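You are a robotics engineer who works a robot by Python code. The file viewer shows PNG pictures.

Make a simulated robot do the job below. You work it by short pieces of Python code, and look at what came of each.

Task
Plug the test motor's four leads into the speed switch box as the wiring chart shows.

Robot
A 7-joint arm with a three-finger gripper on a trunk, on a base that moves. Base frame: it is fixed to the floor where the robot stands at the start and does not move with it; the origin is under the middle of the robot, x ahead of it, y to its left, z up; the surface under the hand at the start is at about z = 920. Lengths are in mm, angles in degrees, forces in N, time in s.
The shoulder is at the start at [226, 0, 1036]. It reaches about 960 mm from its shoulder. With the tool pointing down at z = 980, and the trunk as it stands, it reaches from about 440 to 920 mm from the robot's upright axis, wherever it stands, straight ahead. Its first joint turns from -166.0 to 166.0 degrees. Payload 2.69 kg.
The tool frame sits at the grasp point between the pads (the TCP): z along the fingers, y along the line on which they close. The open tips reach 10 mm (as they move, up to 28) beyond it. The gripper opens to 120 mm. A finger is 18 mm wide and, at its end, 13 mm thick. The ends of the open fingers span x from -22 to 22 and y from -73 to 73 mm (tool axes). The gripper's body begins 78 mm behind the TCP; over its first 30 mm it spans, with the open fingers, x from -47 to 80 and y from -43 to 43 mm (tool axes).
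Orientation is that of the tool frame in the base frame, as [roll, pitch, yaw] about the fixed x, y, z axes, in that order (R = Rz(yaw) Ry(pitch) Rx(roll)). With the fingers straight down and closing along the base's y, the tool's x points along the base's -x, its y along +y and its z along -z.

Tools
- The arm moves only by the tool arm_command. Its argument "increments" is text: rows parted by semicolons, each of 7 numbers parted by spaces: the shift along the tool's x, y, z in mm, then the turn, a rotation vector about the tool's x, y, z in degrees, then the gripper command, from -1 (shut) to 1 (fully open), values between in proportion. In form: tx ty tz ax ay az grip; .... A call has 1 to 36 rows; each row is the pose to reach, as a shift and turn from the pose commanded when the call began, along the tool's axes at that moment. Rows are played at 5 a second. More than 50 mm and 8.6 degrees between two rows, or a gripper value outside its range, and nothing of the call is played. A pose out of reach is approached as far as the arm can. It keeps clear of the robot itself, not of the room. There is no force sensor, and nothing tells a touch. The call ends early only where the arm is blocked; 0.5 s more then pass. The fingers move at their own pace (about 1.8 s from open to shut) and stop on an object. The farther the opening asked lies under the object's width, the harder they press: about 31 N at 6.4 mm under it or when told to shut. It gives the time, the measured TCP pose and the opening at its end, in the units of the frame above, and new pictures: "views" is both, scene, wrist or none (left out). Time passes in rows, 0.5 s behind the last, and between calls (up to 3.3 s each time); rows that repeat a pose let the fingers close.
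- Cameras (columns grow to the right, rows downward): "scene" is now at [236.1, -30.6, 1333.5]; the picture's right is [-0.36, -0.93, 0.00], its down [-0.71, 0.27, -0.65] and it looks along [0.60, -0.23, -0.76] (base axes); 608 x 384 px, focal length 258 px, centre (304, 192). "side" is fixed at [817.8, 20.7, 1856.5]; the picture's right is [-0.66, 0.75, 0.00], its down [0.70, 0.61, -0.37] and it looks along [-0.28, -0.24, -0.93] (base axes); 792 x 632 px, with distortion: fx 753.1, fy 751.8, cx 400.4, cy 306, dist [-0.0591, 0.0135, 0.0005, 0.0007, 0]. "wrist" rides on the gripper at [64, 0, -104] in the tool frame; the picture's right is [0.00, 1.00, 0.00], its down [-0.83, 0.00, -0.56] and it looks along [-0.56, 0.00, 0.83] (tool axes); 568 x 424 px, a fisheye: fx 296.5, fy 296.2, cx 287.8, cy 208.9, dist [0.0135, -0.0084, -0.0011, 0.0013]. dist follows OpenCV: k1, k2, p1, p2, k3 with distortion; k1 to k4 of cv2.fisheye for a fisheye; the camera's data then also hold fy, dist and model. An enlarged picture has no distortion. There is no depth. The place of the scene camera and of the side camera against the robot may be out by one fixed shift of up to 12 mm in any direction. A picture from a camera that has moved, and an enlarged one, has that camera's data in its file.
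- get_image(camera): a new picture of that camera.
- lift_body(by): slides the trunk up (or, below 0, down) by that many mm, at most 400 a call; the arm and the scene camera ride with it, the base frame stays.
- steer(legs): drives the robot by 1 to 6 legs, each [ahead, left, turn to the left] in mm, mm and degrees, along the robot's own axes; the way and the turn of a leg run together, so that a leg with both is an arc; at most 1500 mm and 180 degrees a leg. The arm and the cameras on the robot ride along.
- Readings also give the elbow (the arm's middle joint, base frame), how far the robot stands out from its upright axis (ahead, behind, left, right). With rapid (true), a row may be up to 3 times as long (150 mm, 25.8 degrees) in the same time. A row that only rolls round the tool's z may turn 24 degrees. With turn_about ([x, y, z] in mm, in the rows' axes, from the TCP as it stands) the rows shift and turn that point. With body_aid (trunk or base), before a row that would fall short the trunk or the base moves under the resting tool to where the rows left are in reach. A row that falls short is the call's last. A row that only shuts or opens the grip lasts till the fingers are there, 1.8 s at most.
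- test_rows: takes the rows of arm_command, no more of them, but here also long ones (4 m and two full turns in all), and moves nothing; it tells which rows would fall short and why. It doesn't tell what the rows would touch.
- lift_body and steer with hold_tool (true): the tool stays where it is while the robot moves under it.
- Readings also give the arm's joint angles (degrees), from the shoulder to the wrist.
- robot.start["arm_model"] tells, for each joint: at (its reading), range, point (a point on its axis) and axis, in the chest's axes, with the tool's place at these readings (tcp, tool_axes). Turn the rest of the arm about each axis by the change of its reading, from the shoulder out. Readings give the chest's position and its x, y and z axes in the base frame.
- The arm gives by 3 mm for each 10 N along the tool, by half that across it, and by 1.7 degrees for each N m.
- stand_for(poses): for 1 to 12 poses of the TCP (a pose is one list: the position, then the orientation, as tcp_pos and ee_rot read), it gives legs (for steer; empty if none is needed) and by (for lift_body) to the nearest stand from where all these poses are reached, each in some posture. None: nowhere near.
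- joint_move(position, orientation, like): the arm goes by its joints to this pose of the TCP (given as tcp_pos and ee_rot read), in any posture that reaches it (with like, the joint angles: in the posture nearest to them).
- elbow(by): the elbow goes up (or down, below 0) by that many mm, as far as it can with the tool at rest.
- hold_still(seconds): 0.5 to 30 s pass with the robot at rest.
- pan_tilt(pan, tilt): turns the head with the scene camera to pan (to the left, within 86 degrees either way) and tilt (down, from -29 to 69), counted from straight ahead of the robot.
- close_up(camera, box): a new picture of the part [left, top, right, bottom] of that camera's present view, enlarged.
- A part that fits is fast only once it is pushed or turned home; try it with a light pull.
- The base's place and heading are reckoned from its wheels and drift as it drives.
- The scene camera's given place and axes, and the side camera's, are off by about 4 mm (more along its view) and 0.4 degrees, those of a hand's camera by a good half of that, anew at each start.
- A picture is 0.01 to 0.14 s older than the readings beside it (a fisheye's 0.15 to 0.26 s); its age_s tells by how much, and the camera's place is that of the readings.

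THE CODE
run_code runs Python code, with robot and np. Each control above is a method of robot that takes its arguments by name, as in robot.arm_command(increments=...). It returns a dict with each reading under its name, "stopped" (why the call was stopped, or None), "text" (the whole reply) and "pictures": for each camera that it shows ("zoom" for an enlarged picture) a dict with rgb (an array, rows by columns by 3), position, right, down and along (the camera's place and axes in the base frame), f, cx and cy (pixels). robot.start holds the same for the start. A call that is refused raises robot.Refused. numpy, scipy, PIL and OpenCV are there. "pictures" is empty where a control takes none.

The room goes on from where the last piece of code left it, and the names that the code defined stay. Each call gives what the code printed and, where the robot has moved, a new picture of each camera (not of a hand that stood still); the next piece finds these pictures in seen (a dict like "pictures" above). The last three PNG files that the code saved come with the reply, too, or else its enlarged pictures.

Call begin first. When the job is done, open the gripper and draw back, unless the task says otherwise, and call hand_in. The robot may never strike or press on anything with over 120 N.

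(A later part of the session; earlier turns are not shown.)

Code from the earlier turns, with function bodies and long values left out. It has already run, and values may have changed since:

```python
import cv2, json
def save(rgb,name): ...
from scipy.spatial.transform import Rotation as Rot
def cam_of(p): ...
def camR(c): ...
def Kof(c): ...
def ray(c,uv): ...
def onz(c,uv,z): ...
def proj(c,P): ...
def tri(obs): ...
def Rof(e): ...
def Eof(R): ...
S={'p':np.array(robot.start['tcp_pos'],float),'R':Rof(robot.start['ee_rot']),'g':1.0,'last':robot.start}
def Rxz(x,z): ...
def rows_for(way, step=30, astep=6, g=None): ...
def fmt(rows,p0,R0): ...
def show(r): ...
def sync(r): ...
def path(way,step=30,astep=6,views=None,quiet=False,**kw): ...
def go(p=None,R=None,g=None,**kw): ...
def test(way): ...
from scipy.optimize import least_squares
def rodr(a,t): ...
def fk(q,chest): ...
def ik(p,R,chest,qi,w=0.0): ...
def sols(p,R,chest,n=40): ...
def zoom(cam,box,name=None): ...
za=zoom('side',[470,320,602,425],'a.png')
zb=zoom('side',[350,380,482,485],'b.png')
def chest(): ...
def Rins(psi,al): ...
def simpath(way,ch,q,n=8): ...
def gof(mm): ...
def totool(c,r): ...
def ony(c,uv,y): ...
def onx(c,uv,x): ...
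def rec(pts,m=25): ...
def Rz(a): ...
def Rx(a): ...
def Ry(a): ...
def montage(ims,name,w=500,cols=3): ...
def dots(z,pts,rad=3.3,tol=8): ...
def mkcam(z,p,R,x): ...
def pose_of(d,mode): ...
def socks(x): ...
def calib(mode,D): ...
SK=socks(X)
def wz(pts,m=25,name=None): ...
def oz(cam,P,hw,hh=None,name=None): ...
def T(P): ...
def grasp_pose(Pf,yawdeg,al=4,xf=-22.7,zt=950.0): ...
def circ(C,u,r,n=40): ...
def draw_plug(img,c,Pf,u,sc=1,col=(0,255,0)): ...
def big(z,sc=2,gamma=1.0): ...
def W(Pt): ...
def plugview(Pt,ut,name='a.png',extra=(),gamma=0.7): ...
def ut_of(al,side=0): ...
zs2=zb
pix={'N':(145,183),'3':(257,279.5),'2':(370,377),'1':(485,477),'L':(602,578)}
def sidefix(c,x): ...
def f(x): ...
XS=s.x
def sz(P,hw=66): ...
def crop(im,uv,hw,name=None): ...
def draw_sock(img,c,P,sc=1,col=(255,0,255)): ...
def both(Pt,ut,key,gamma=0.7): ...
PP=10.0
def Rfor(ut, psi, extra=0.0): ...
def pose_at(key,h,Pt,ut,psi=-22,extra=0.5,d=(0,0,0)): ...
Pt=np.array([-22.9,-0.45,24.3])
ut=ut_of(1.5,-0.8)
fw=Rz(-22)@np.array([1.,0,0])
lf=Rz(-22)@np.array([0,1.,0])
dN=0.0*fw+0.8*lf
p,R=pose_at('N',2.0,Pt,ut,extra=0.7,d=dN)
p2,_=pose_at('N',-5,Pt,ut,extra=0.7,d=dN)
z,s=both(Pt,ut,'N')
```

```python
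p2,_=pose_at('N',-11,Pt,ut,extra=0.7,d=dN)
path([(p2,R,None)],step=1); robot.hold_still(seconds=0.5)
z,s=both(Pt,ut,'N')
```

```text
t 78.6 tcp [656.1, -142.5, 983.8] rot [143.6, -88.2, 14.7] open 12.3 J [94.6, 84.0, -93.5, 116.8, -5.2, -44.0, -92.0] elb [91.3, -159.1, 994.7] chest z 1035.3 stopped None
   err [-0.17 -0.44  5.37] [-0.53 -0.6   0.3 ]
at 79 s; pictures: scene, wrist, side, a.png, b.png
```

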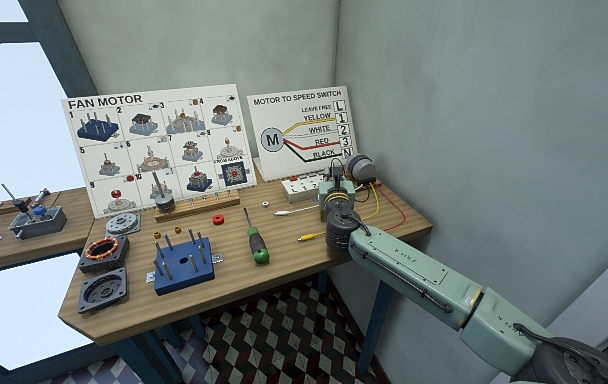

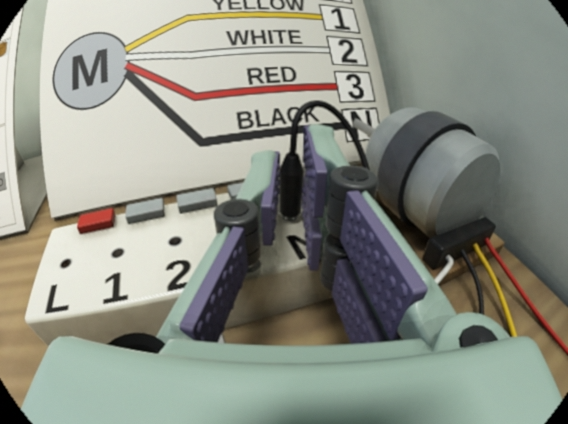

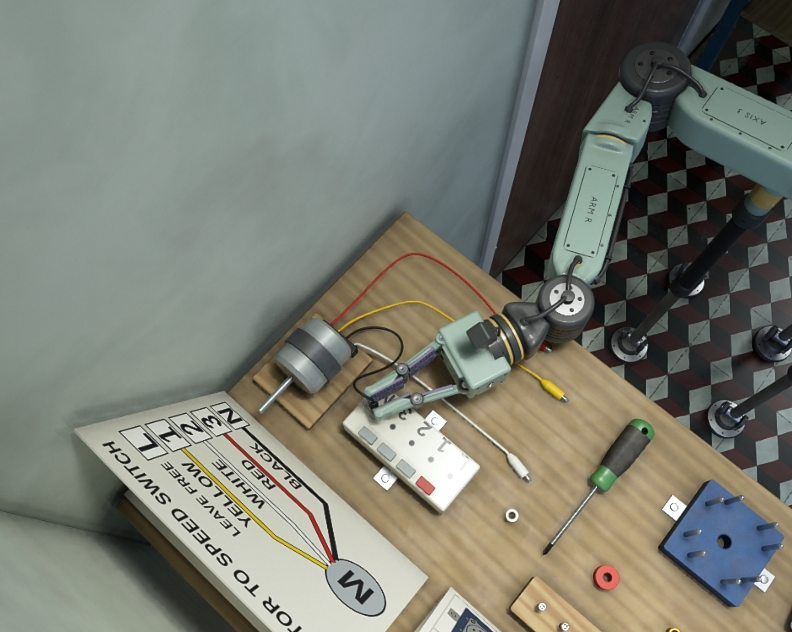

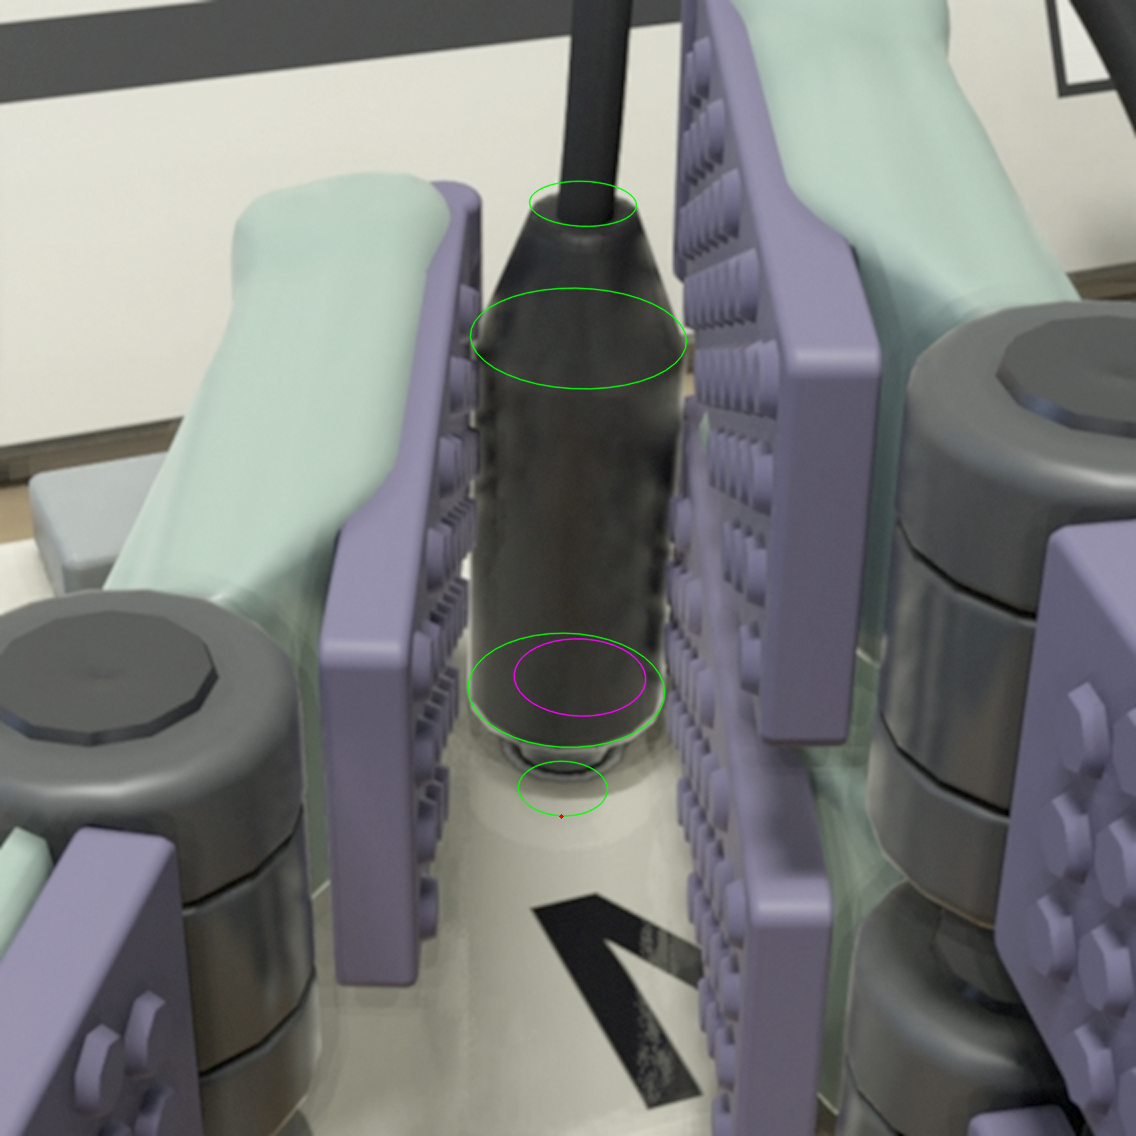

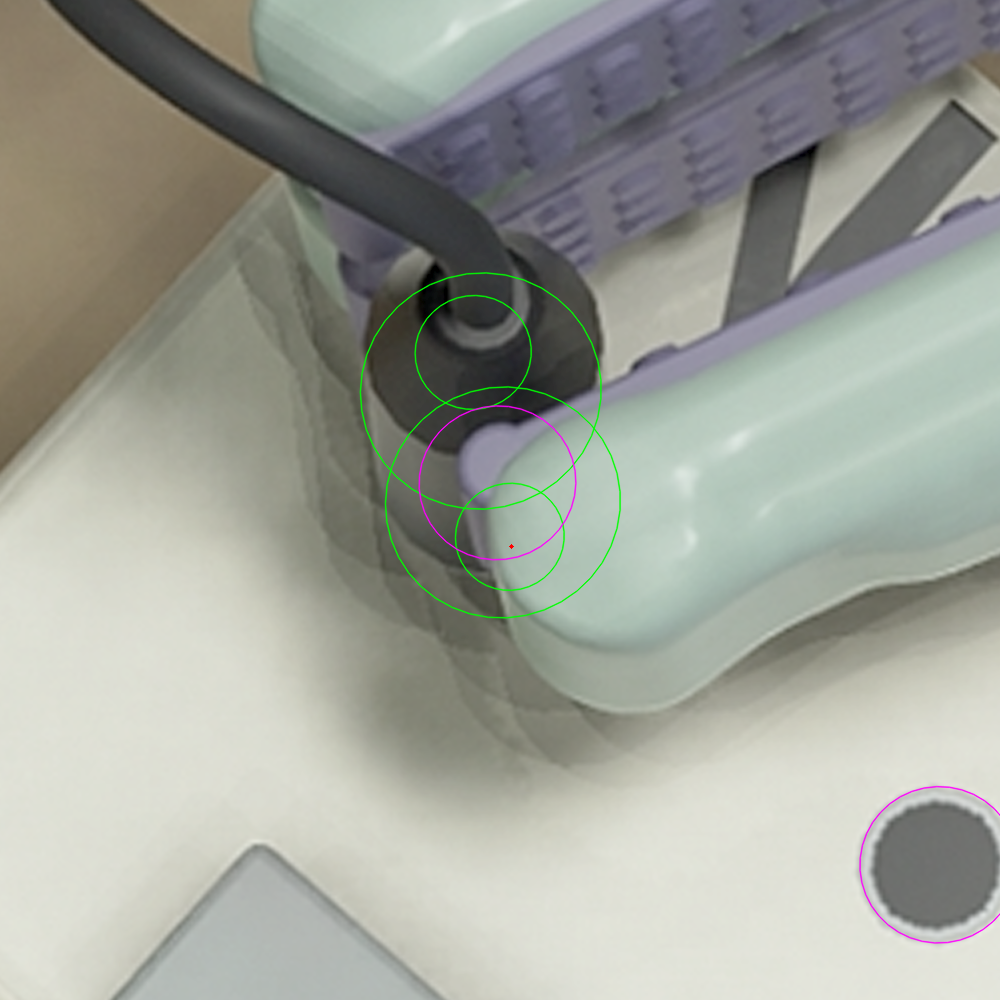

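```python
p2,_=pose_at('N',-14,Pt,ut,extra=0.7,d=dN)
path([(p2,R,None)],step=1); robot.hold_still(seconds=0.5)
z,s=both(Pt,ut,'N')
```

```text
t 80.1 tcp [654.3, -142.7, 980.4] rot [146.4, -88.2, 11.8] open 12.3 J [94.7, 83.6, -93.8, 116.7, -5.6, -44.0, -92.0] elb [89.5, -156.3, 996.4] chest z 1035.2 stopped None
   err [-1.97 -0.64  4.97] [-0.44 -0.58  0.19]
at 81 s; pictures: scene, wrist, side, a.png, b.png
```

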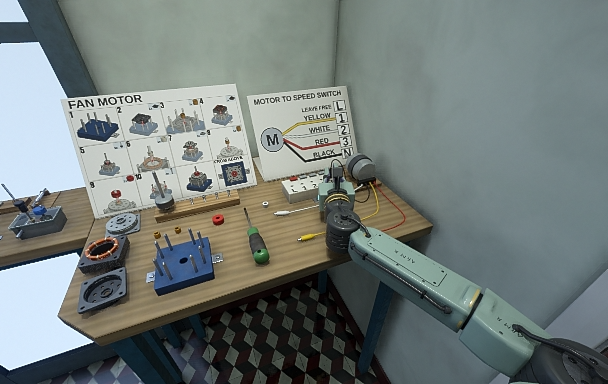

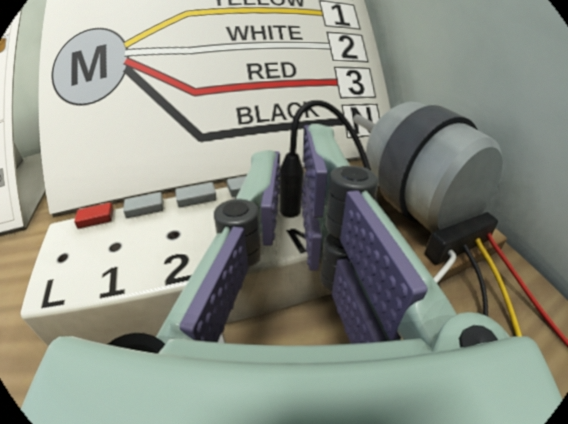

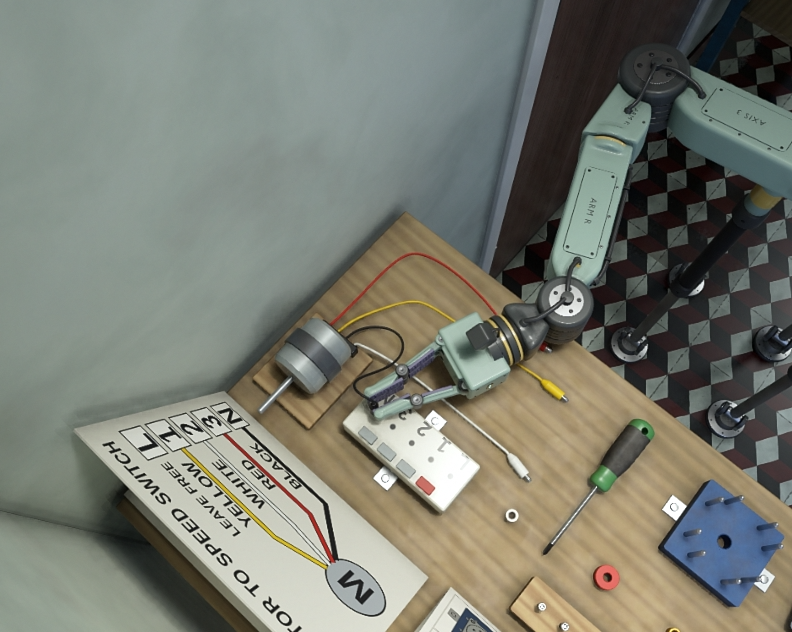

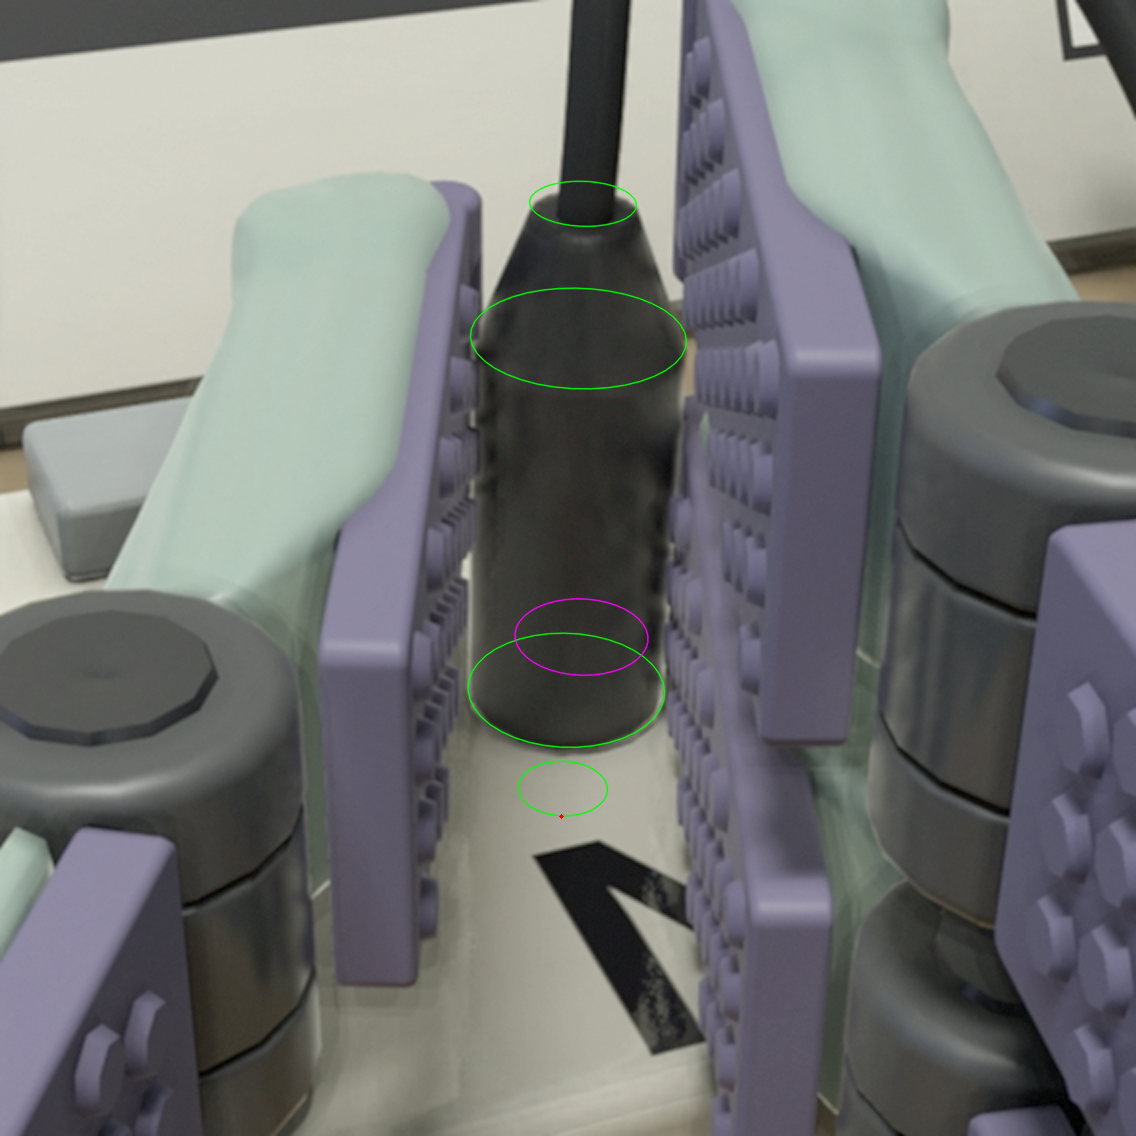

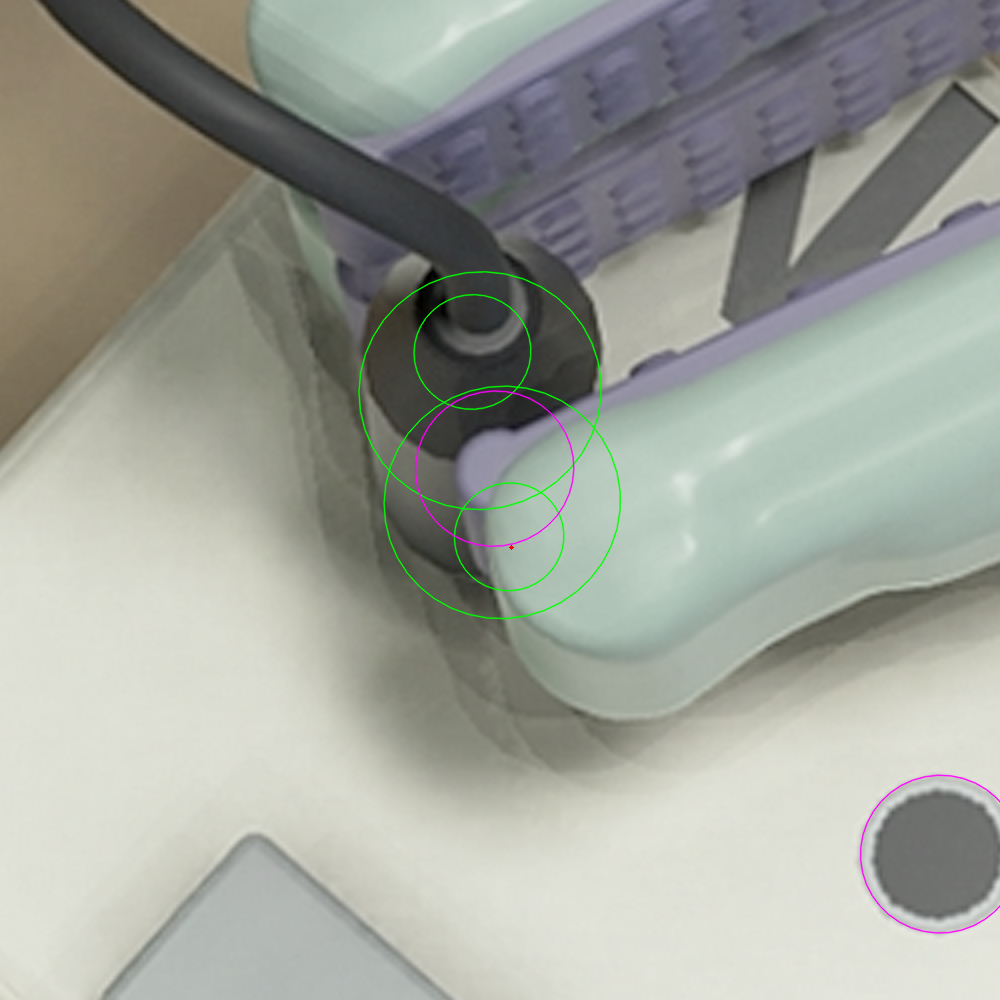

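```python
p2,_=pose_at('N',-16.5,Pt,ut,extra=0.7,d=dN)
path([(p2,R,None)],step=1); robot.hold_still(seconds=0.5)
z,s=both(Pt,ut,'N')
```

```text
t 81.2 tcp [654.3, -142.7, 979.9] rot [144.4, -88.2, 13.7] open 12.3 J [94.6, 83.4, -93.9, 116.6, -5.9, -43.9, -92.0] elb [91.1, -155.7, 992.5] chest z 1035.3 stopped None
   err [-1.97 -0.64  6.97] [-0.51 -0.59  0.09]
at 82 s; pictures: scene, wrist, side, a.png, b.png
```

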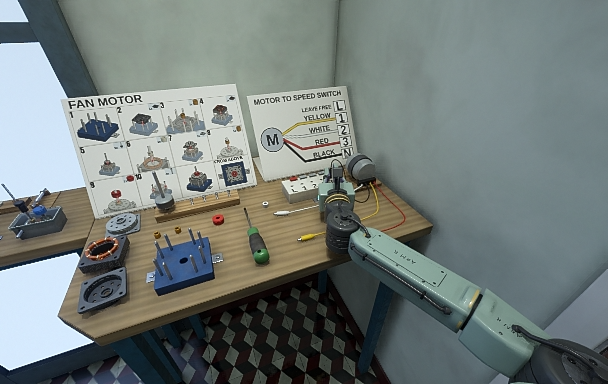

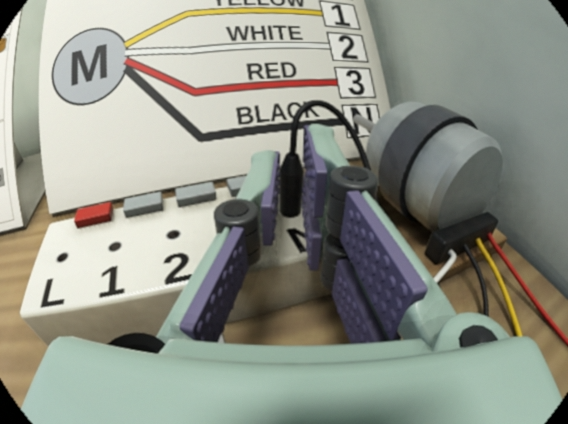

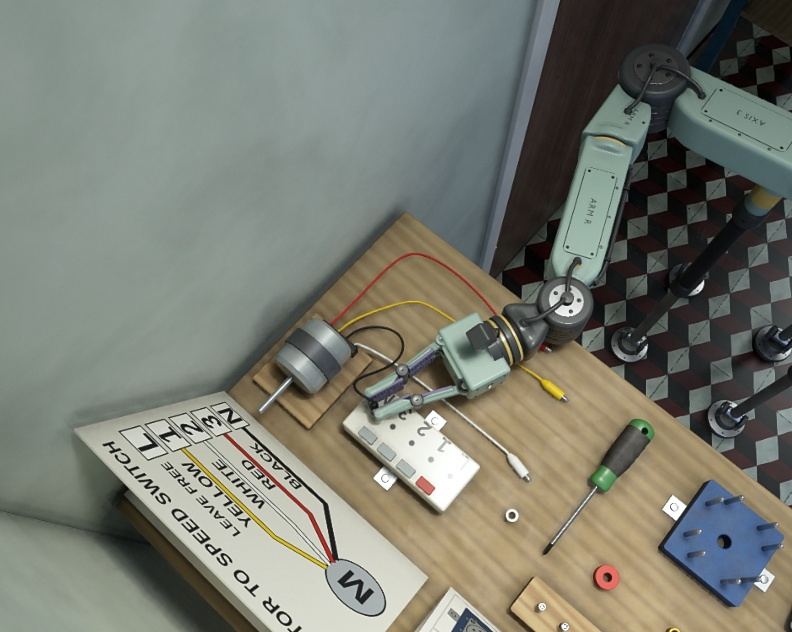

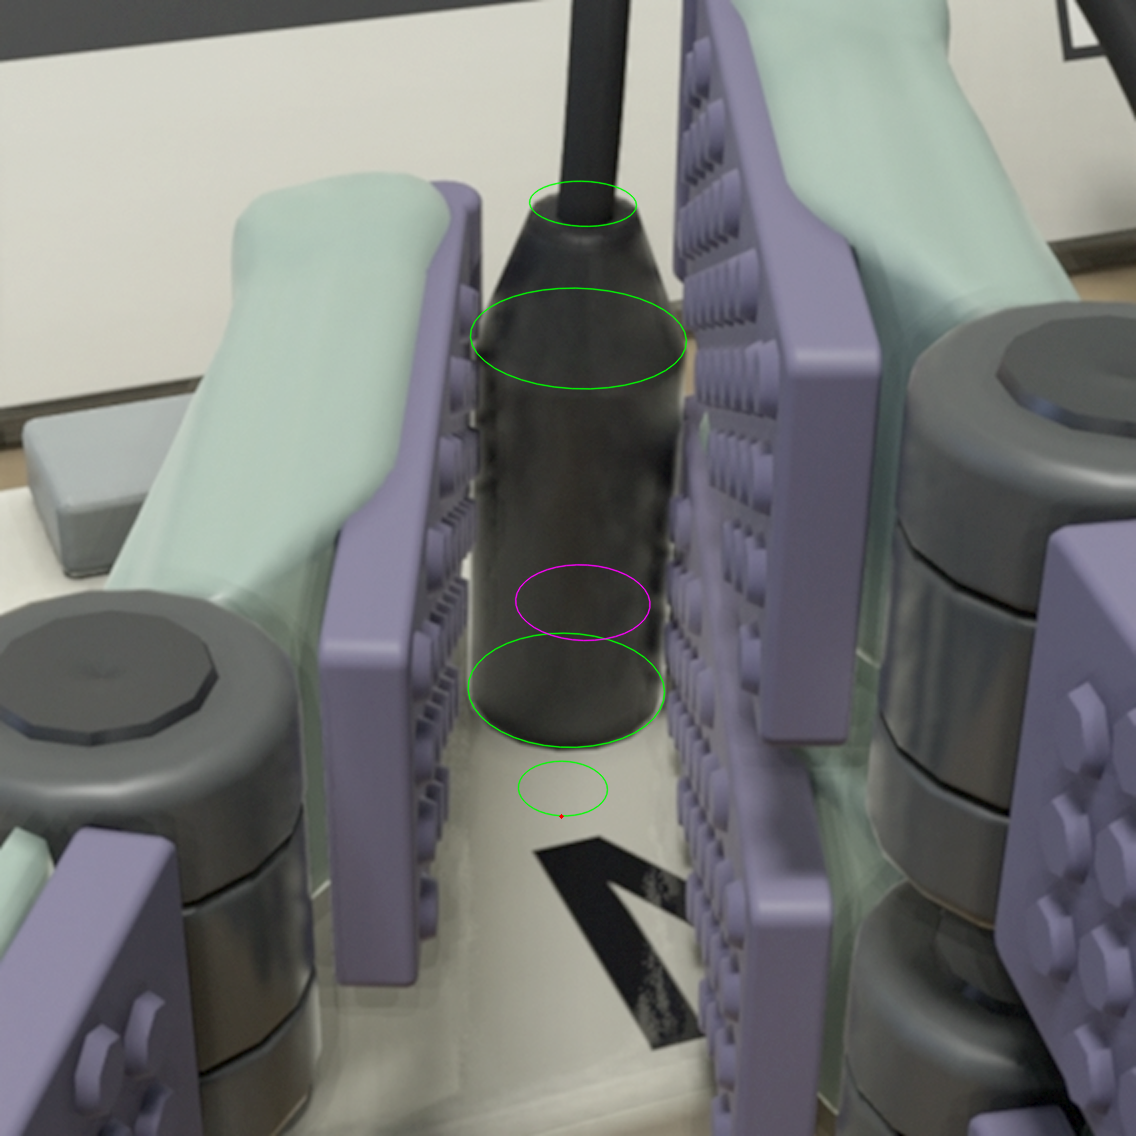

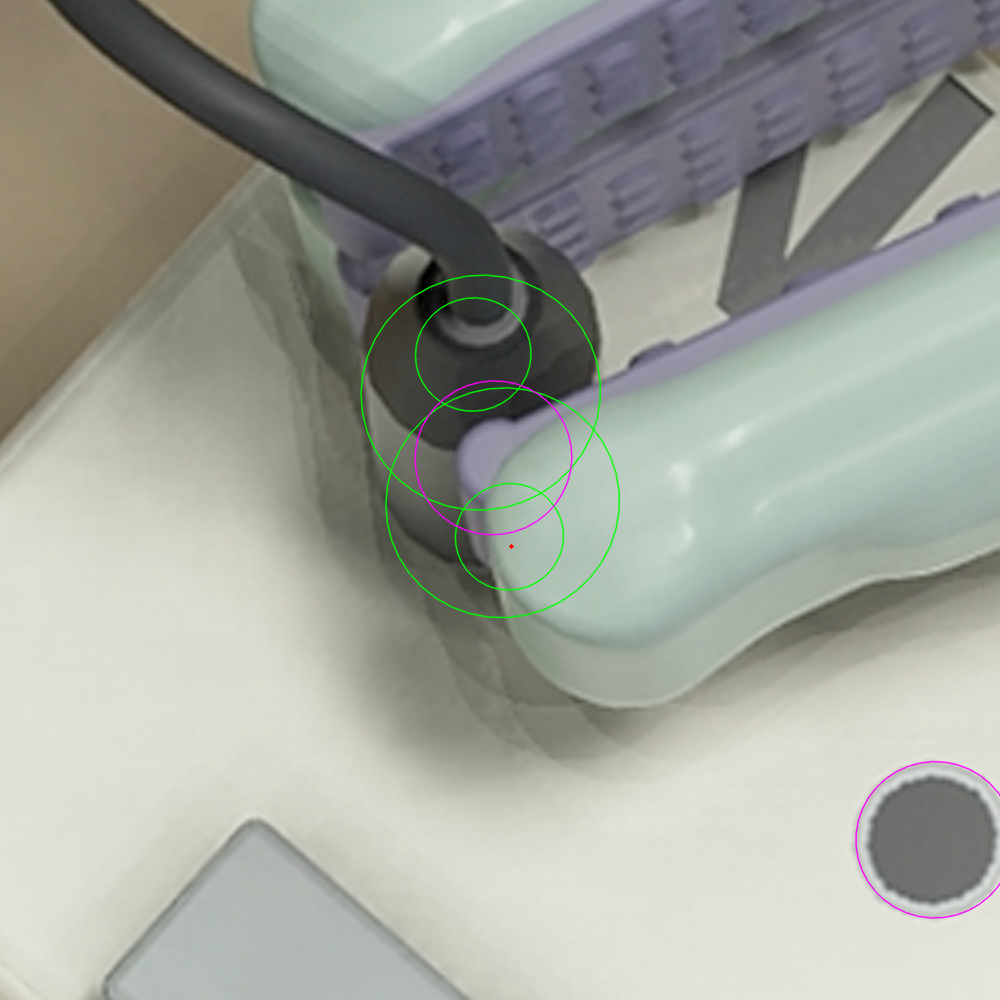

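```python
p2,_=pose_at('N',-7.5,Pt,ut,extra=0.7,d=dN)
path([(p2,R,None)],step=1.5); robot.hold_still(seconds=0.5)
z,s=both(Pt,ut,'N')
```

```text
t 83.1 tcp [654.8, -142.9, 980.3] rot [159.9, -87.2, -1.6] open 12.3 J [94.6, 84.7, -93.8, 116.8, -3.8, -44.1, -92.2] elb [89.8, -157.8, 1001.1] chest z 1035.7 stopped None
   err [-1.47 -0.84 -1.63] [0.01 0.46 0.28]
at 84 s; pictures: scene, wrist, side, a.png, b.png
```

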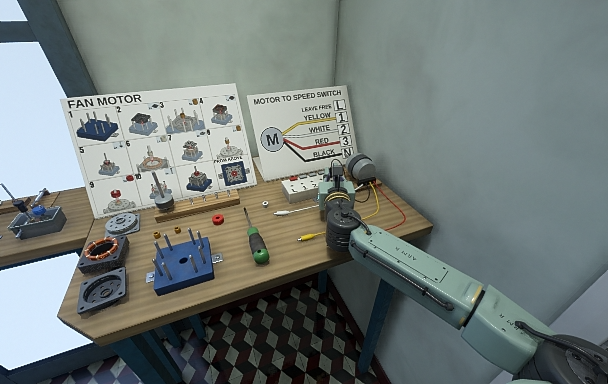

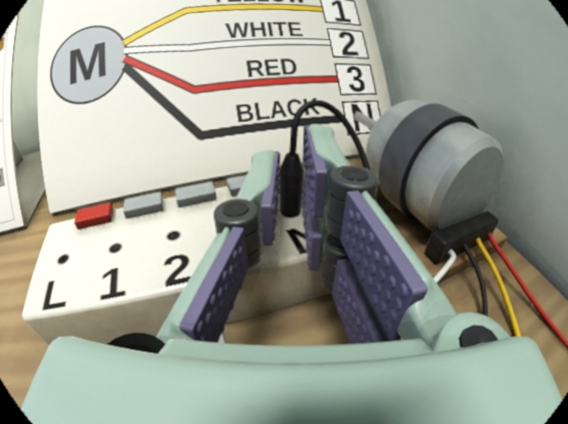

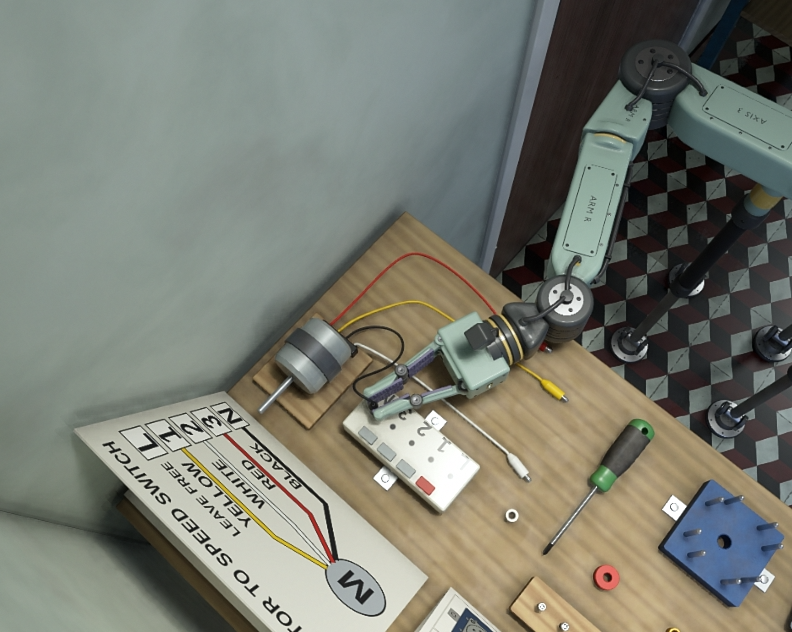

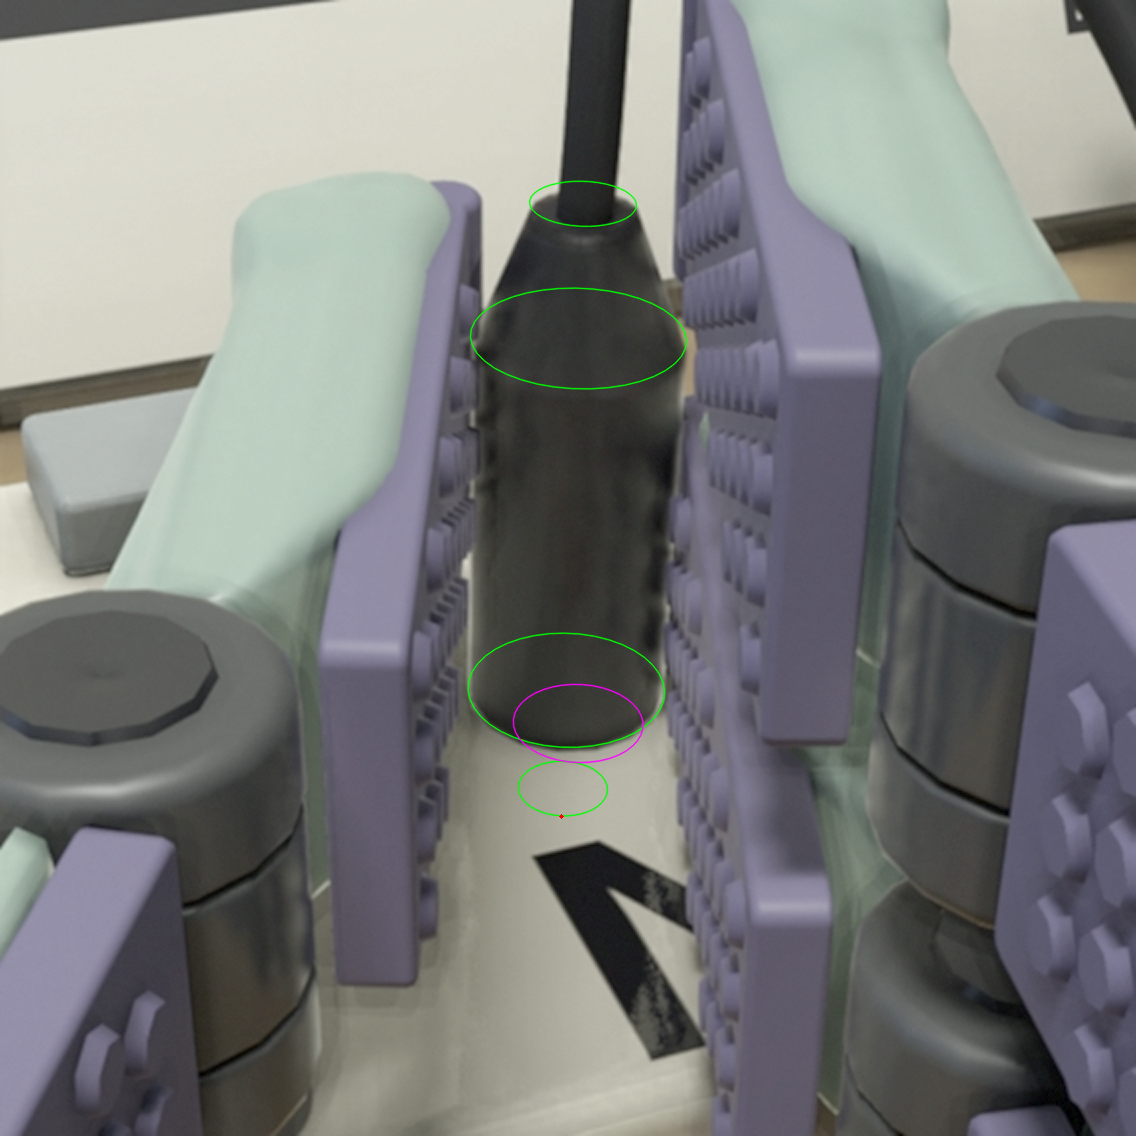

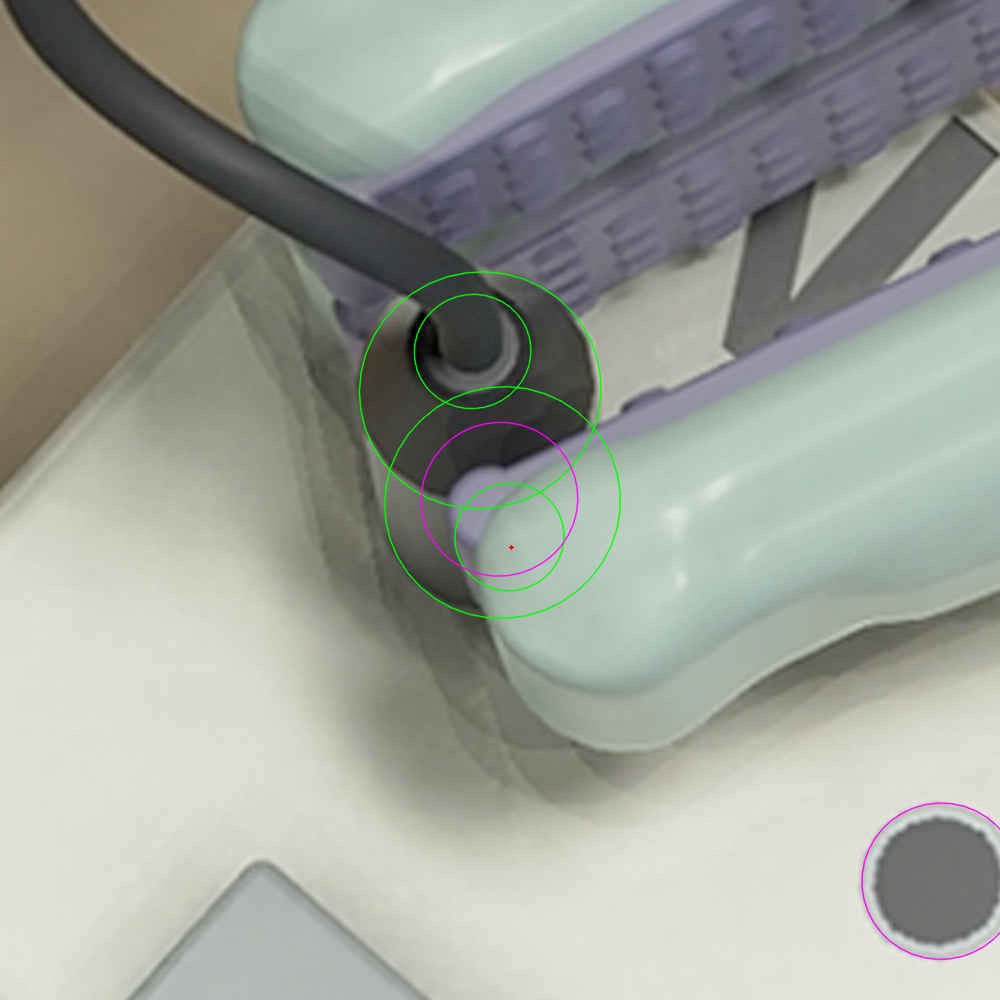

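```python
def at(key,h,d,psi=-22,extra=0.7): return pose_at(key,h,Pt,ut,psi=psi,extra=extra,d=d)
path([(at('N',-16,dN)[0],R,None),(None,None,None),(at('N',-10,dN)[0],R,None),(None,None,None)],step=1.5,quiet=True)
path([(None,None,gof(22)),(None,None,None),(None,None,None)],quiet=True)
p=S['p'].copy()
path([(p+[0,0,2.5]-2*fw,None,None),(p+[0,0,4]-25*fw,None,None),(p+[0,0,20]-50*fw,None,None)],step=4); robot.hold_still(seconds=0.5)
z=wz([SK['N']+[0,0,45],SK['N']-[0,0,10]],25); im=big(z,2,0.8); draw_plug(im,z,SK['N'],np.array([0,0,-1.]),2); save(im,'a.png')
s=sz(SK['N']+[0,0,10]); save(s['rgb'],'b.png')
```

```text
t 90.8 tcp [610.7, -124.8, 1000.0] rot [158.1, -87.6, 0.1] open 21.7 J [101.0, 86.9, -92.9, 126.3, -1.5, -47.1, -92.4] elb [52.7, -161.4, 1016.5] chest z 1035.8 stopped None
   err [ 0.79 -1.47  0.57] [-0.08  0.06  0.19]
at 91 s; pictures: scene, wrist, side, a.png, b.png
```

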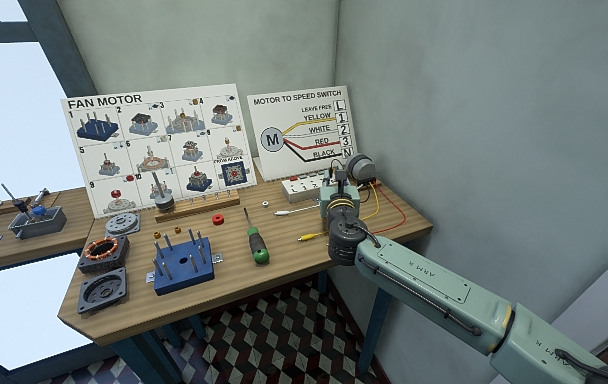

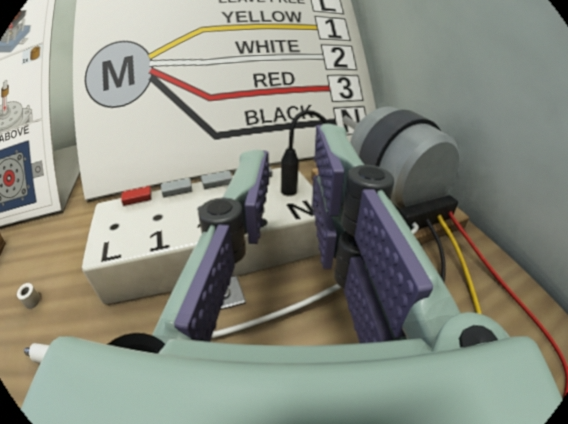

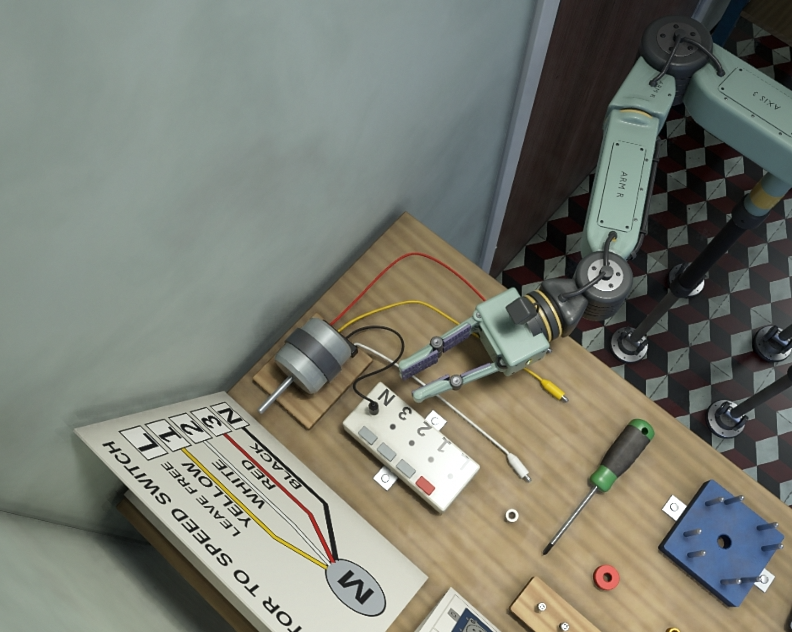

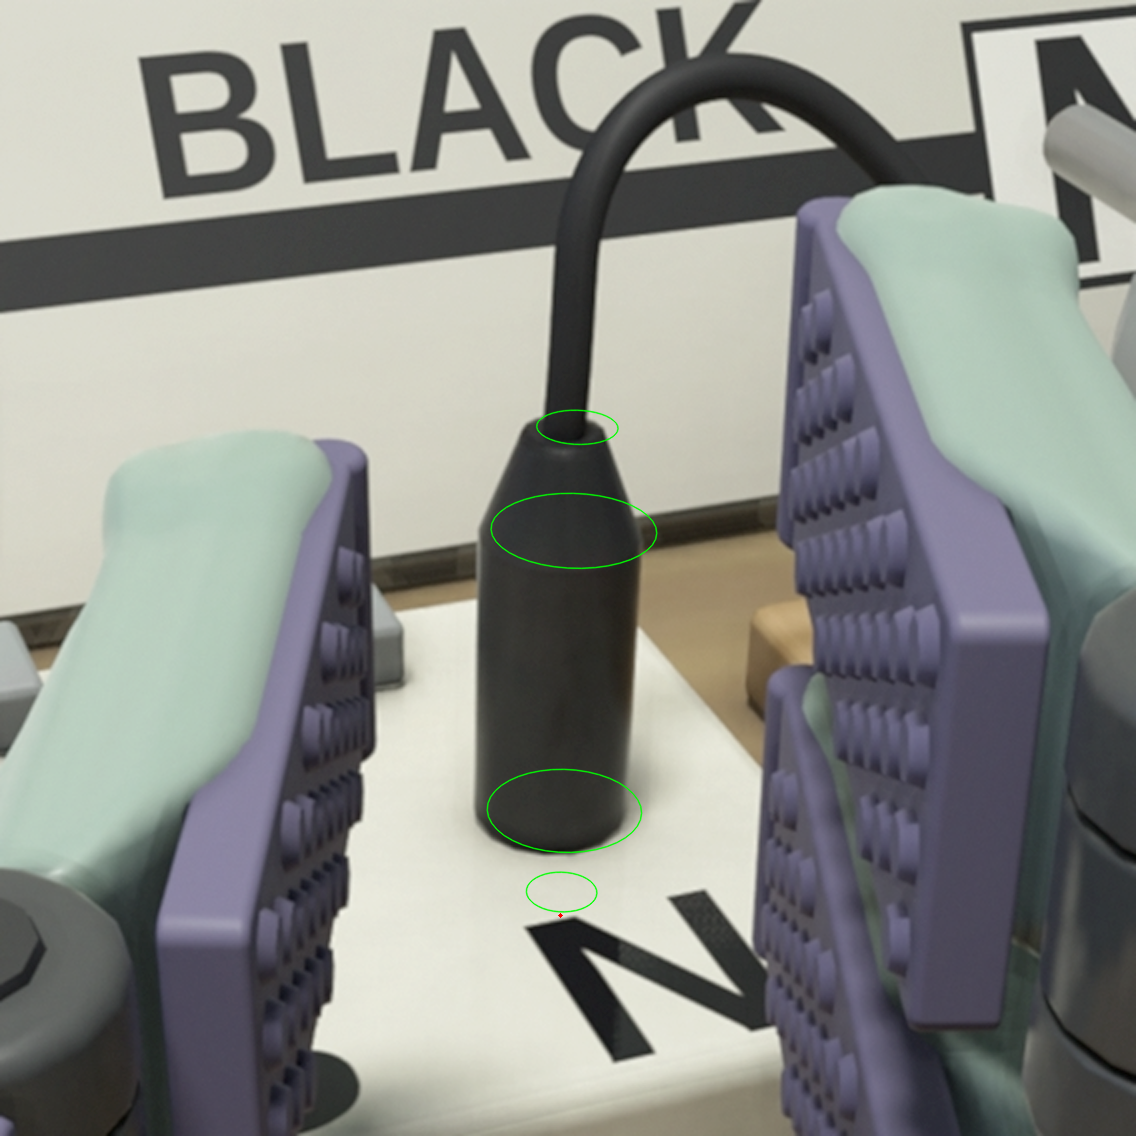

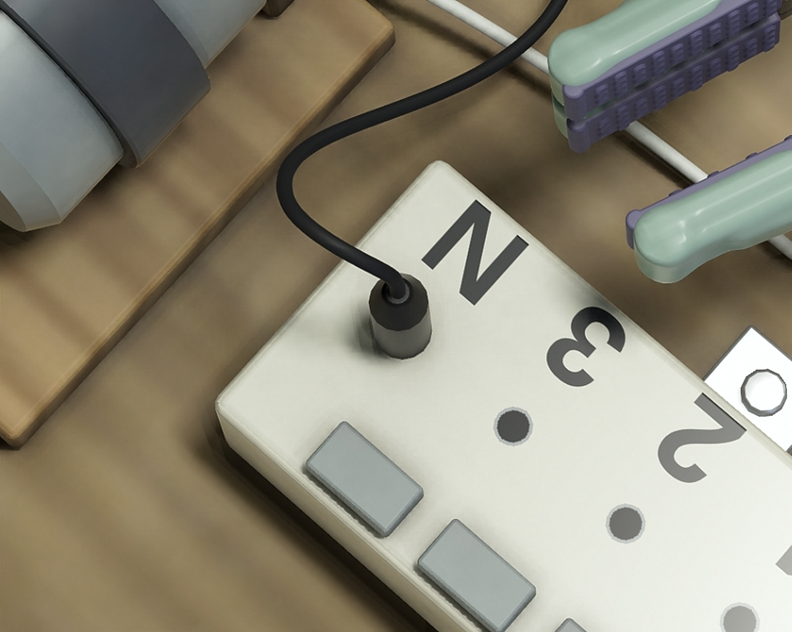

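```python
zaf=sidefix(za,XS)
for n,(fa,ba) in dict(black=((484,581),(365,483)),yellow=((549,459),(428,363)),red=((453,168),(323,91))).items(): print(n,onz(zaf,fa,926),onz(zaf,ba,926))
Pf=onz(zaf,(453,168),926); Pb=onz(zaf,(323,91),926); u=(Pf-Pb)/np.linalg.norm(Pf-Pb); yaw=np.degrees(np.arctan2(-u[0],u[1])); print(yaw)
pg,Rgr,zf=grasp_pose(Pf,yaw,al=3,xf=-22.9,zt=948.4); print(pg)
r=path([([590,-100,1040],None,gof(22)),([540,-80,1050],Rins(-50,45),None),(pg+[0,0,70],Rgr,None),(pg+[0,0,16],None,None)],step=20,astep=6); robot.hold_still(seconds=0.5)
def tableview(Pf,u):
    z=wz([Pf+u*14,Pf-u*36],26); im=big(z,2,0.75); draw_plug(im,z,Pf,u,2); save(im,'a.png'); return z
z=tableview(Pf,u)
```

```text
black [534.46  14.92 926.  ] [534.08 -16.6  926.  ]
yellow [504.47   9.54 926.  ] [504.47 -22.41 926.  ]
red [466.03 -44.73 926.  ] [470.48 -76.73 926.  ]
7.9062965172930975
[469.35 -68.61 948.4 ]
t 96.8 tcp [469.4, -69.0, 963.6] rot [-179.9, 2.9, -81.8] open 21.7 J [89.0, 101.4, -74.7, 102.8, 107.7, -101.4, -80.9] elb [126.5, -147.9, 1118.0] chest z 1036.1 stopped None
   err [ 0.05 -0.39 -0.8 ] [-0.09 -0.11  0.29]
at 97 s; pictures: scene, wrist, side, a.png
```

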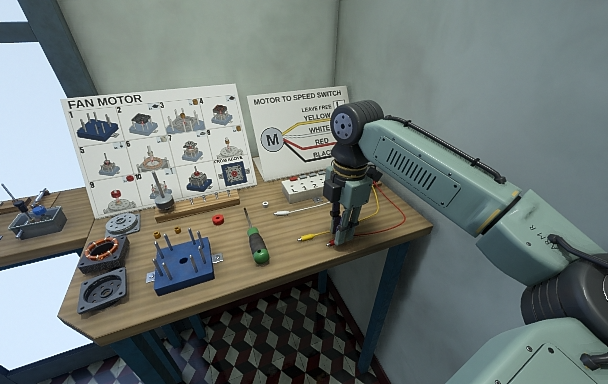

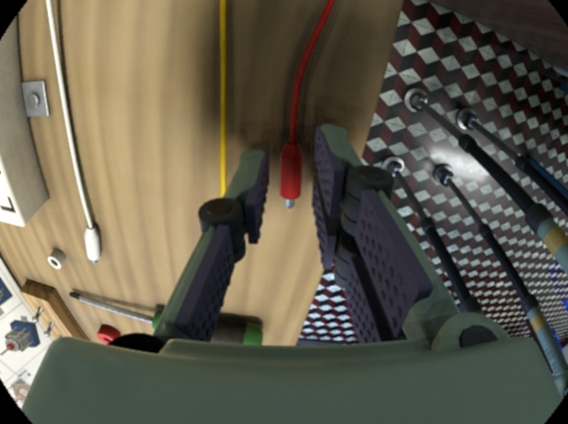

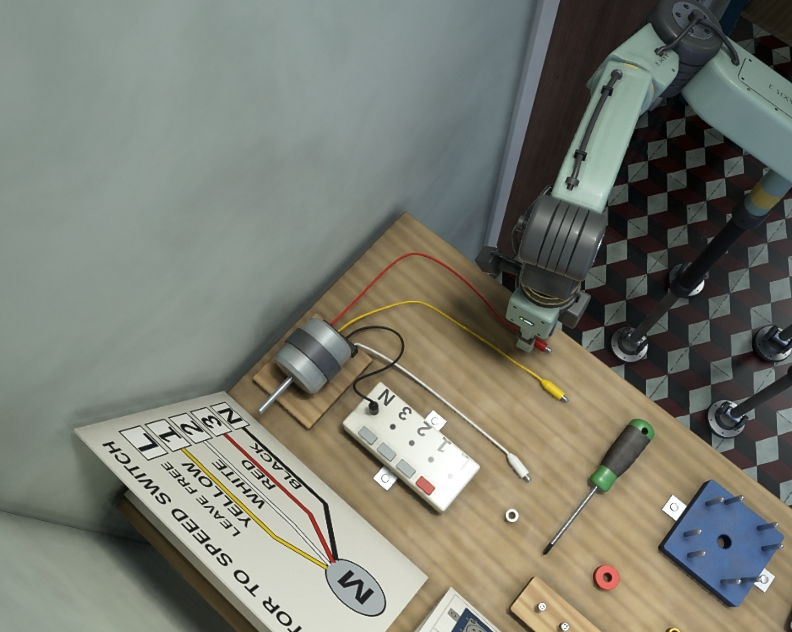

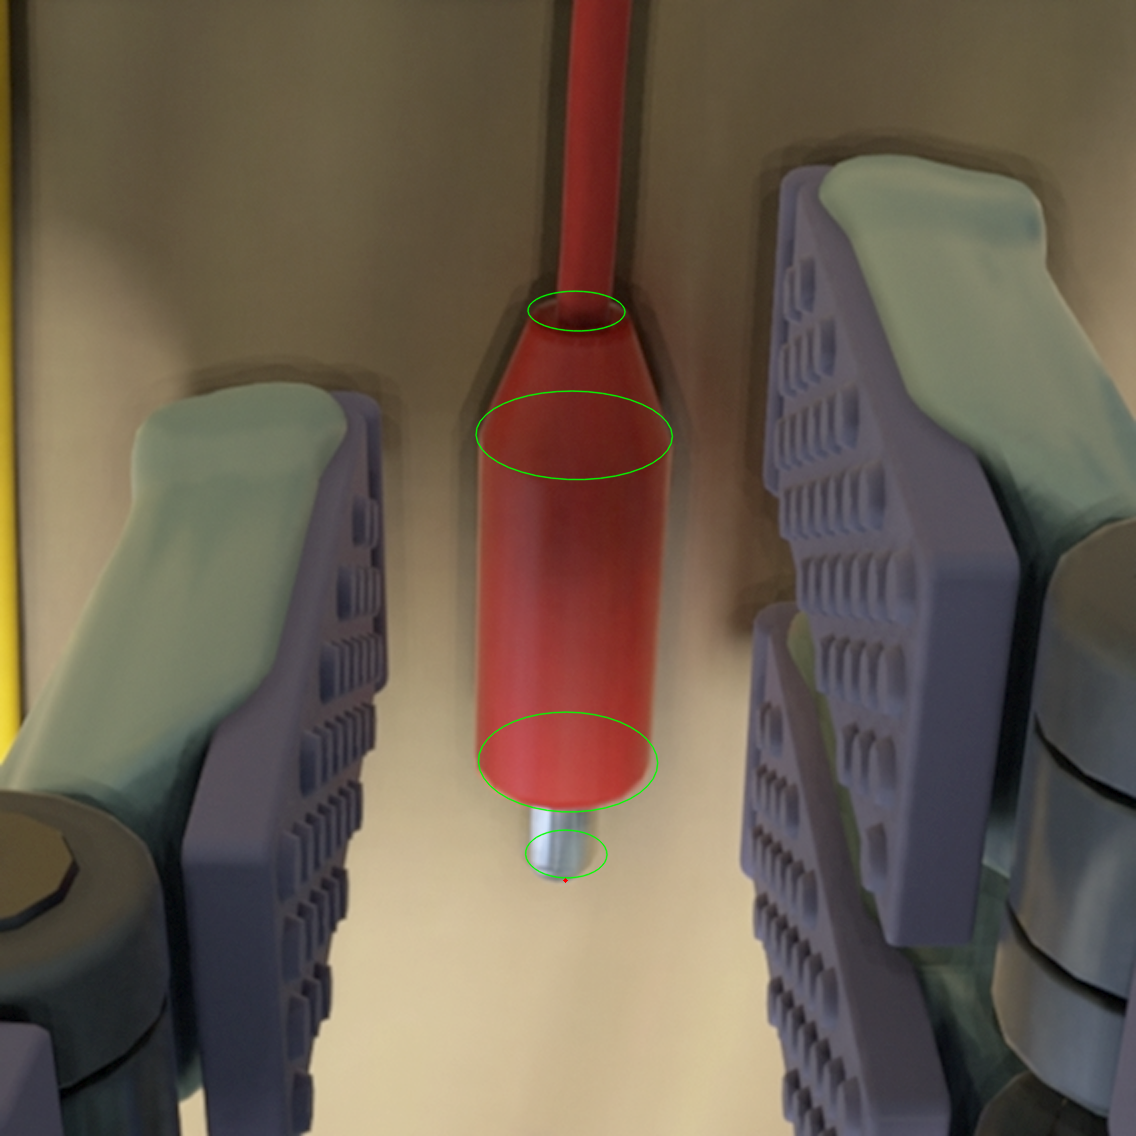

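```python
Pf=Pf-0.3*u; yaw=yaw-0.7
pg,Rgr,zf=grasp_pose(Pf,yaw,al=3,xf=-22.7,zt=948.0)
path([(pg+[0,0,4],Rgr,None)],step=3,quiet=True); go(pg,step=1)
r=path([(None,None,-1.0),(None,None,None),(None,None,None),(None,None,None)])
go(pg+[0,0,8],step=2,quiet=True); go(pg+[10,-5,40],step=8); r=robot.hold_still(seconds=0.5)
Pt=np.array([-22.9,-0.45,24.3]); ut=ut_of(1.5,-0.8)
z=plugview(Pt,ut)
s1=oz('scene',S['p']+[0,0,-20],50); save(big(s1,2,0.7),'b.png')
```

```text
t 99.7 tcp [469.8, -68.9, 948.8] rot [-179.8, 2.8, -82.8] open 21.7 J [89.2, 100.0, -75.9, 104.0, 106.2, -100.4, -79.6] elb [123.9, -148.7, 1106.4] chest z 1036.2 stopped None
   err [ 0.73 -0.17  0.8 ] [-0.17 -0.22 -0.02]
t 101.3 tcp [469.6, -69.2, 947.9] rot [-179.8, 2.8, -82.8] open 11.9 J [89.2, 99.9, -76.0, 104.0, 106.1, -100.4, -79.5] elb [123.9, -148.7, 1106.4] chest z 1036.1 stopped None
   err [ 0.53 -0.47 -0.1 ] [-0.17 -0.22 -0.02]
t 103.9 tcp [480.4, -73.9, 987.8] rot [-179.8, 2.8, -82.8] open 11.9 J [87.0, 103.2, -73.4, 98.6, 108.9, -103.4, -81.2] elb [138.6, -147.1, 1126.4] chest z 1034.0 stopped None
   err [ 1.33 -0.17 -0.2 ] [-0.17 -0.22 -0.02]
at 104 s; pictures: scene, wrist, side, a.png, b.png
```

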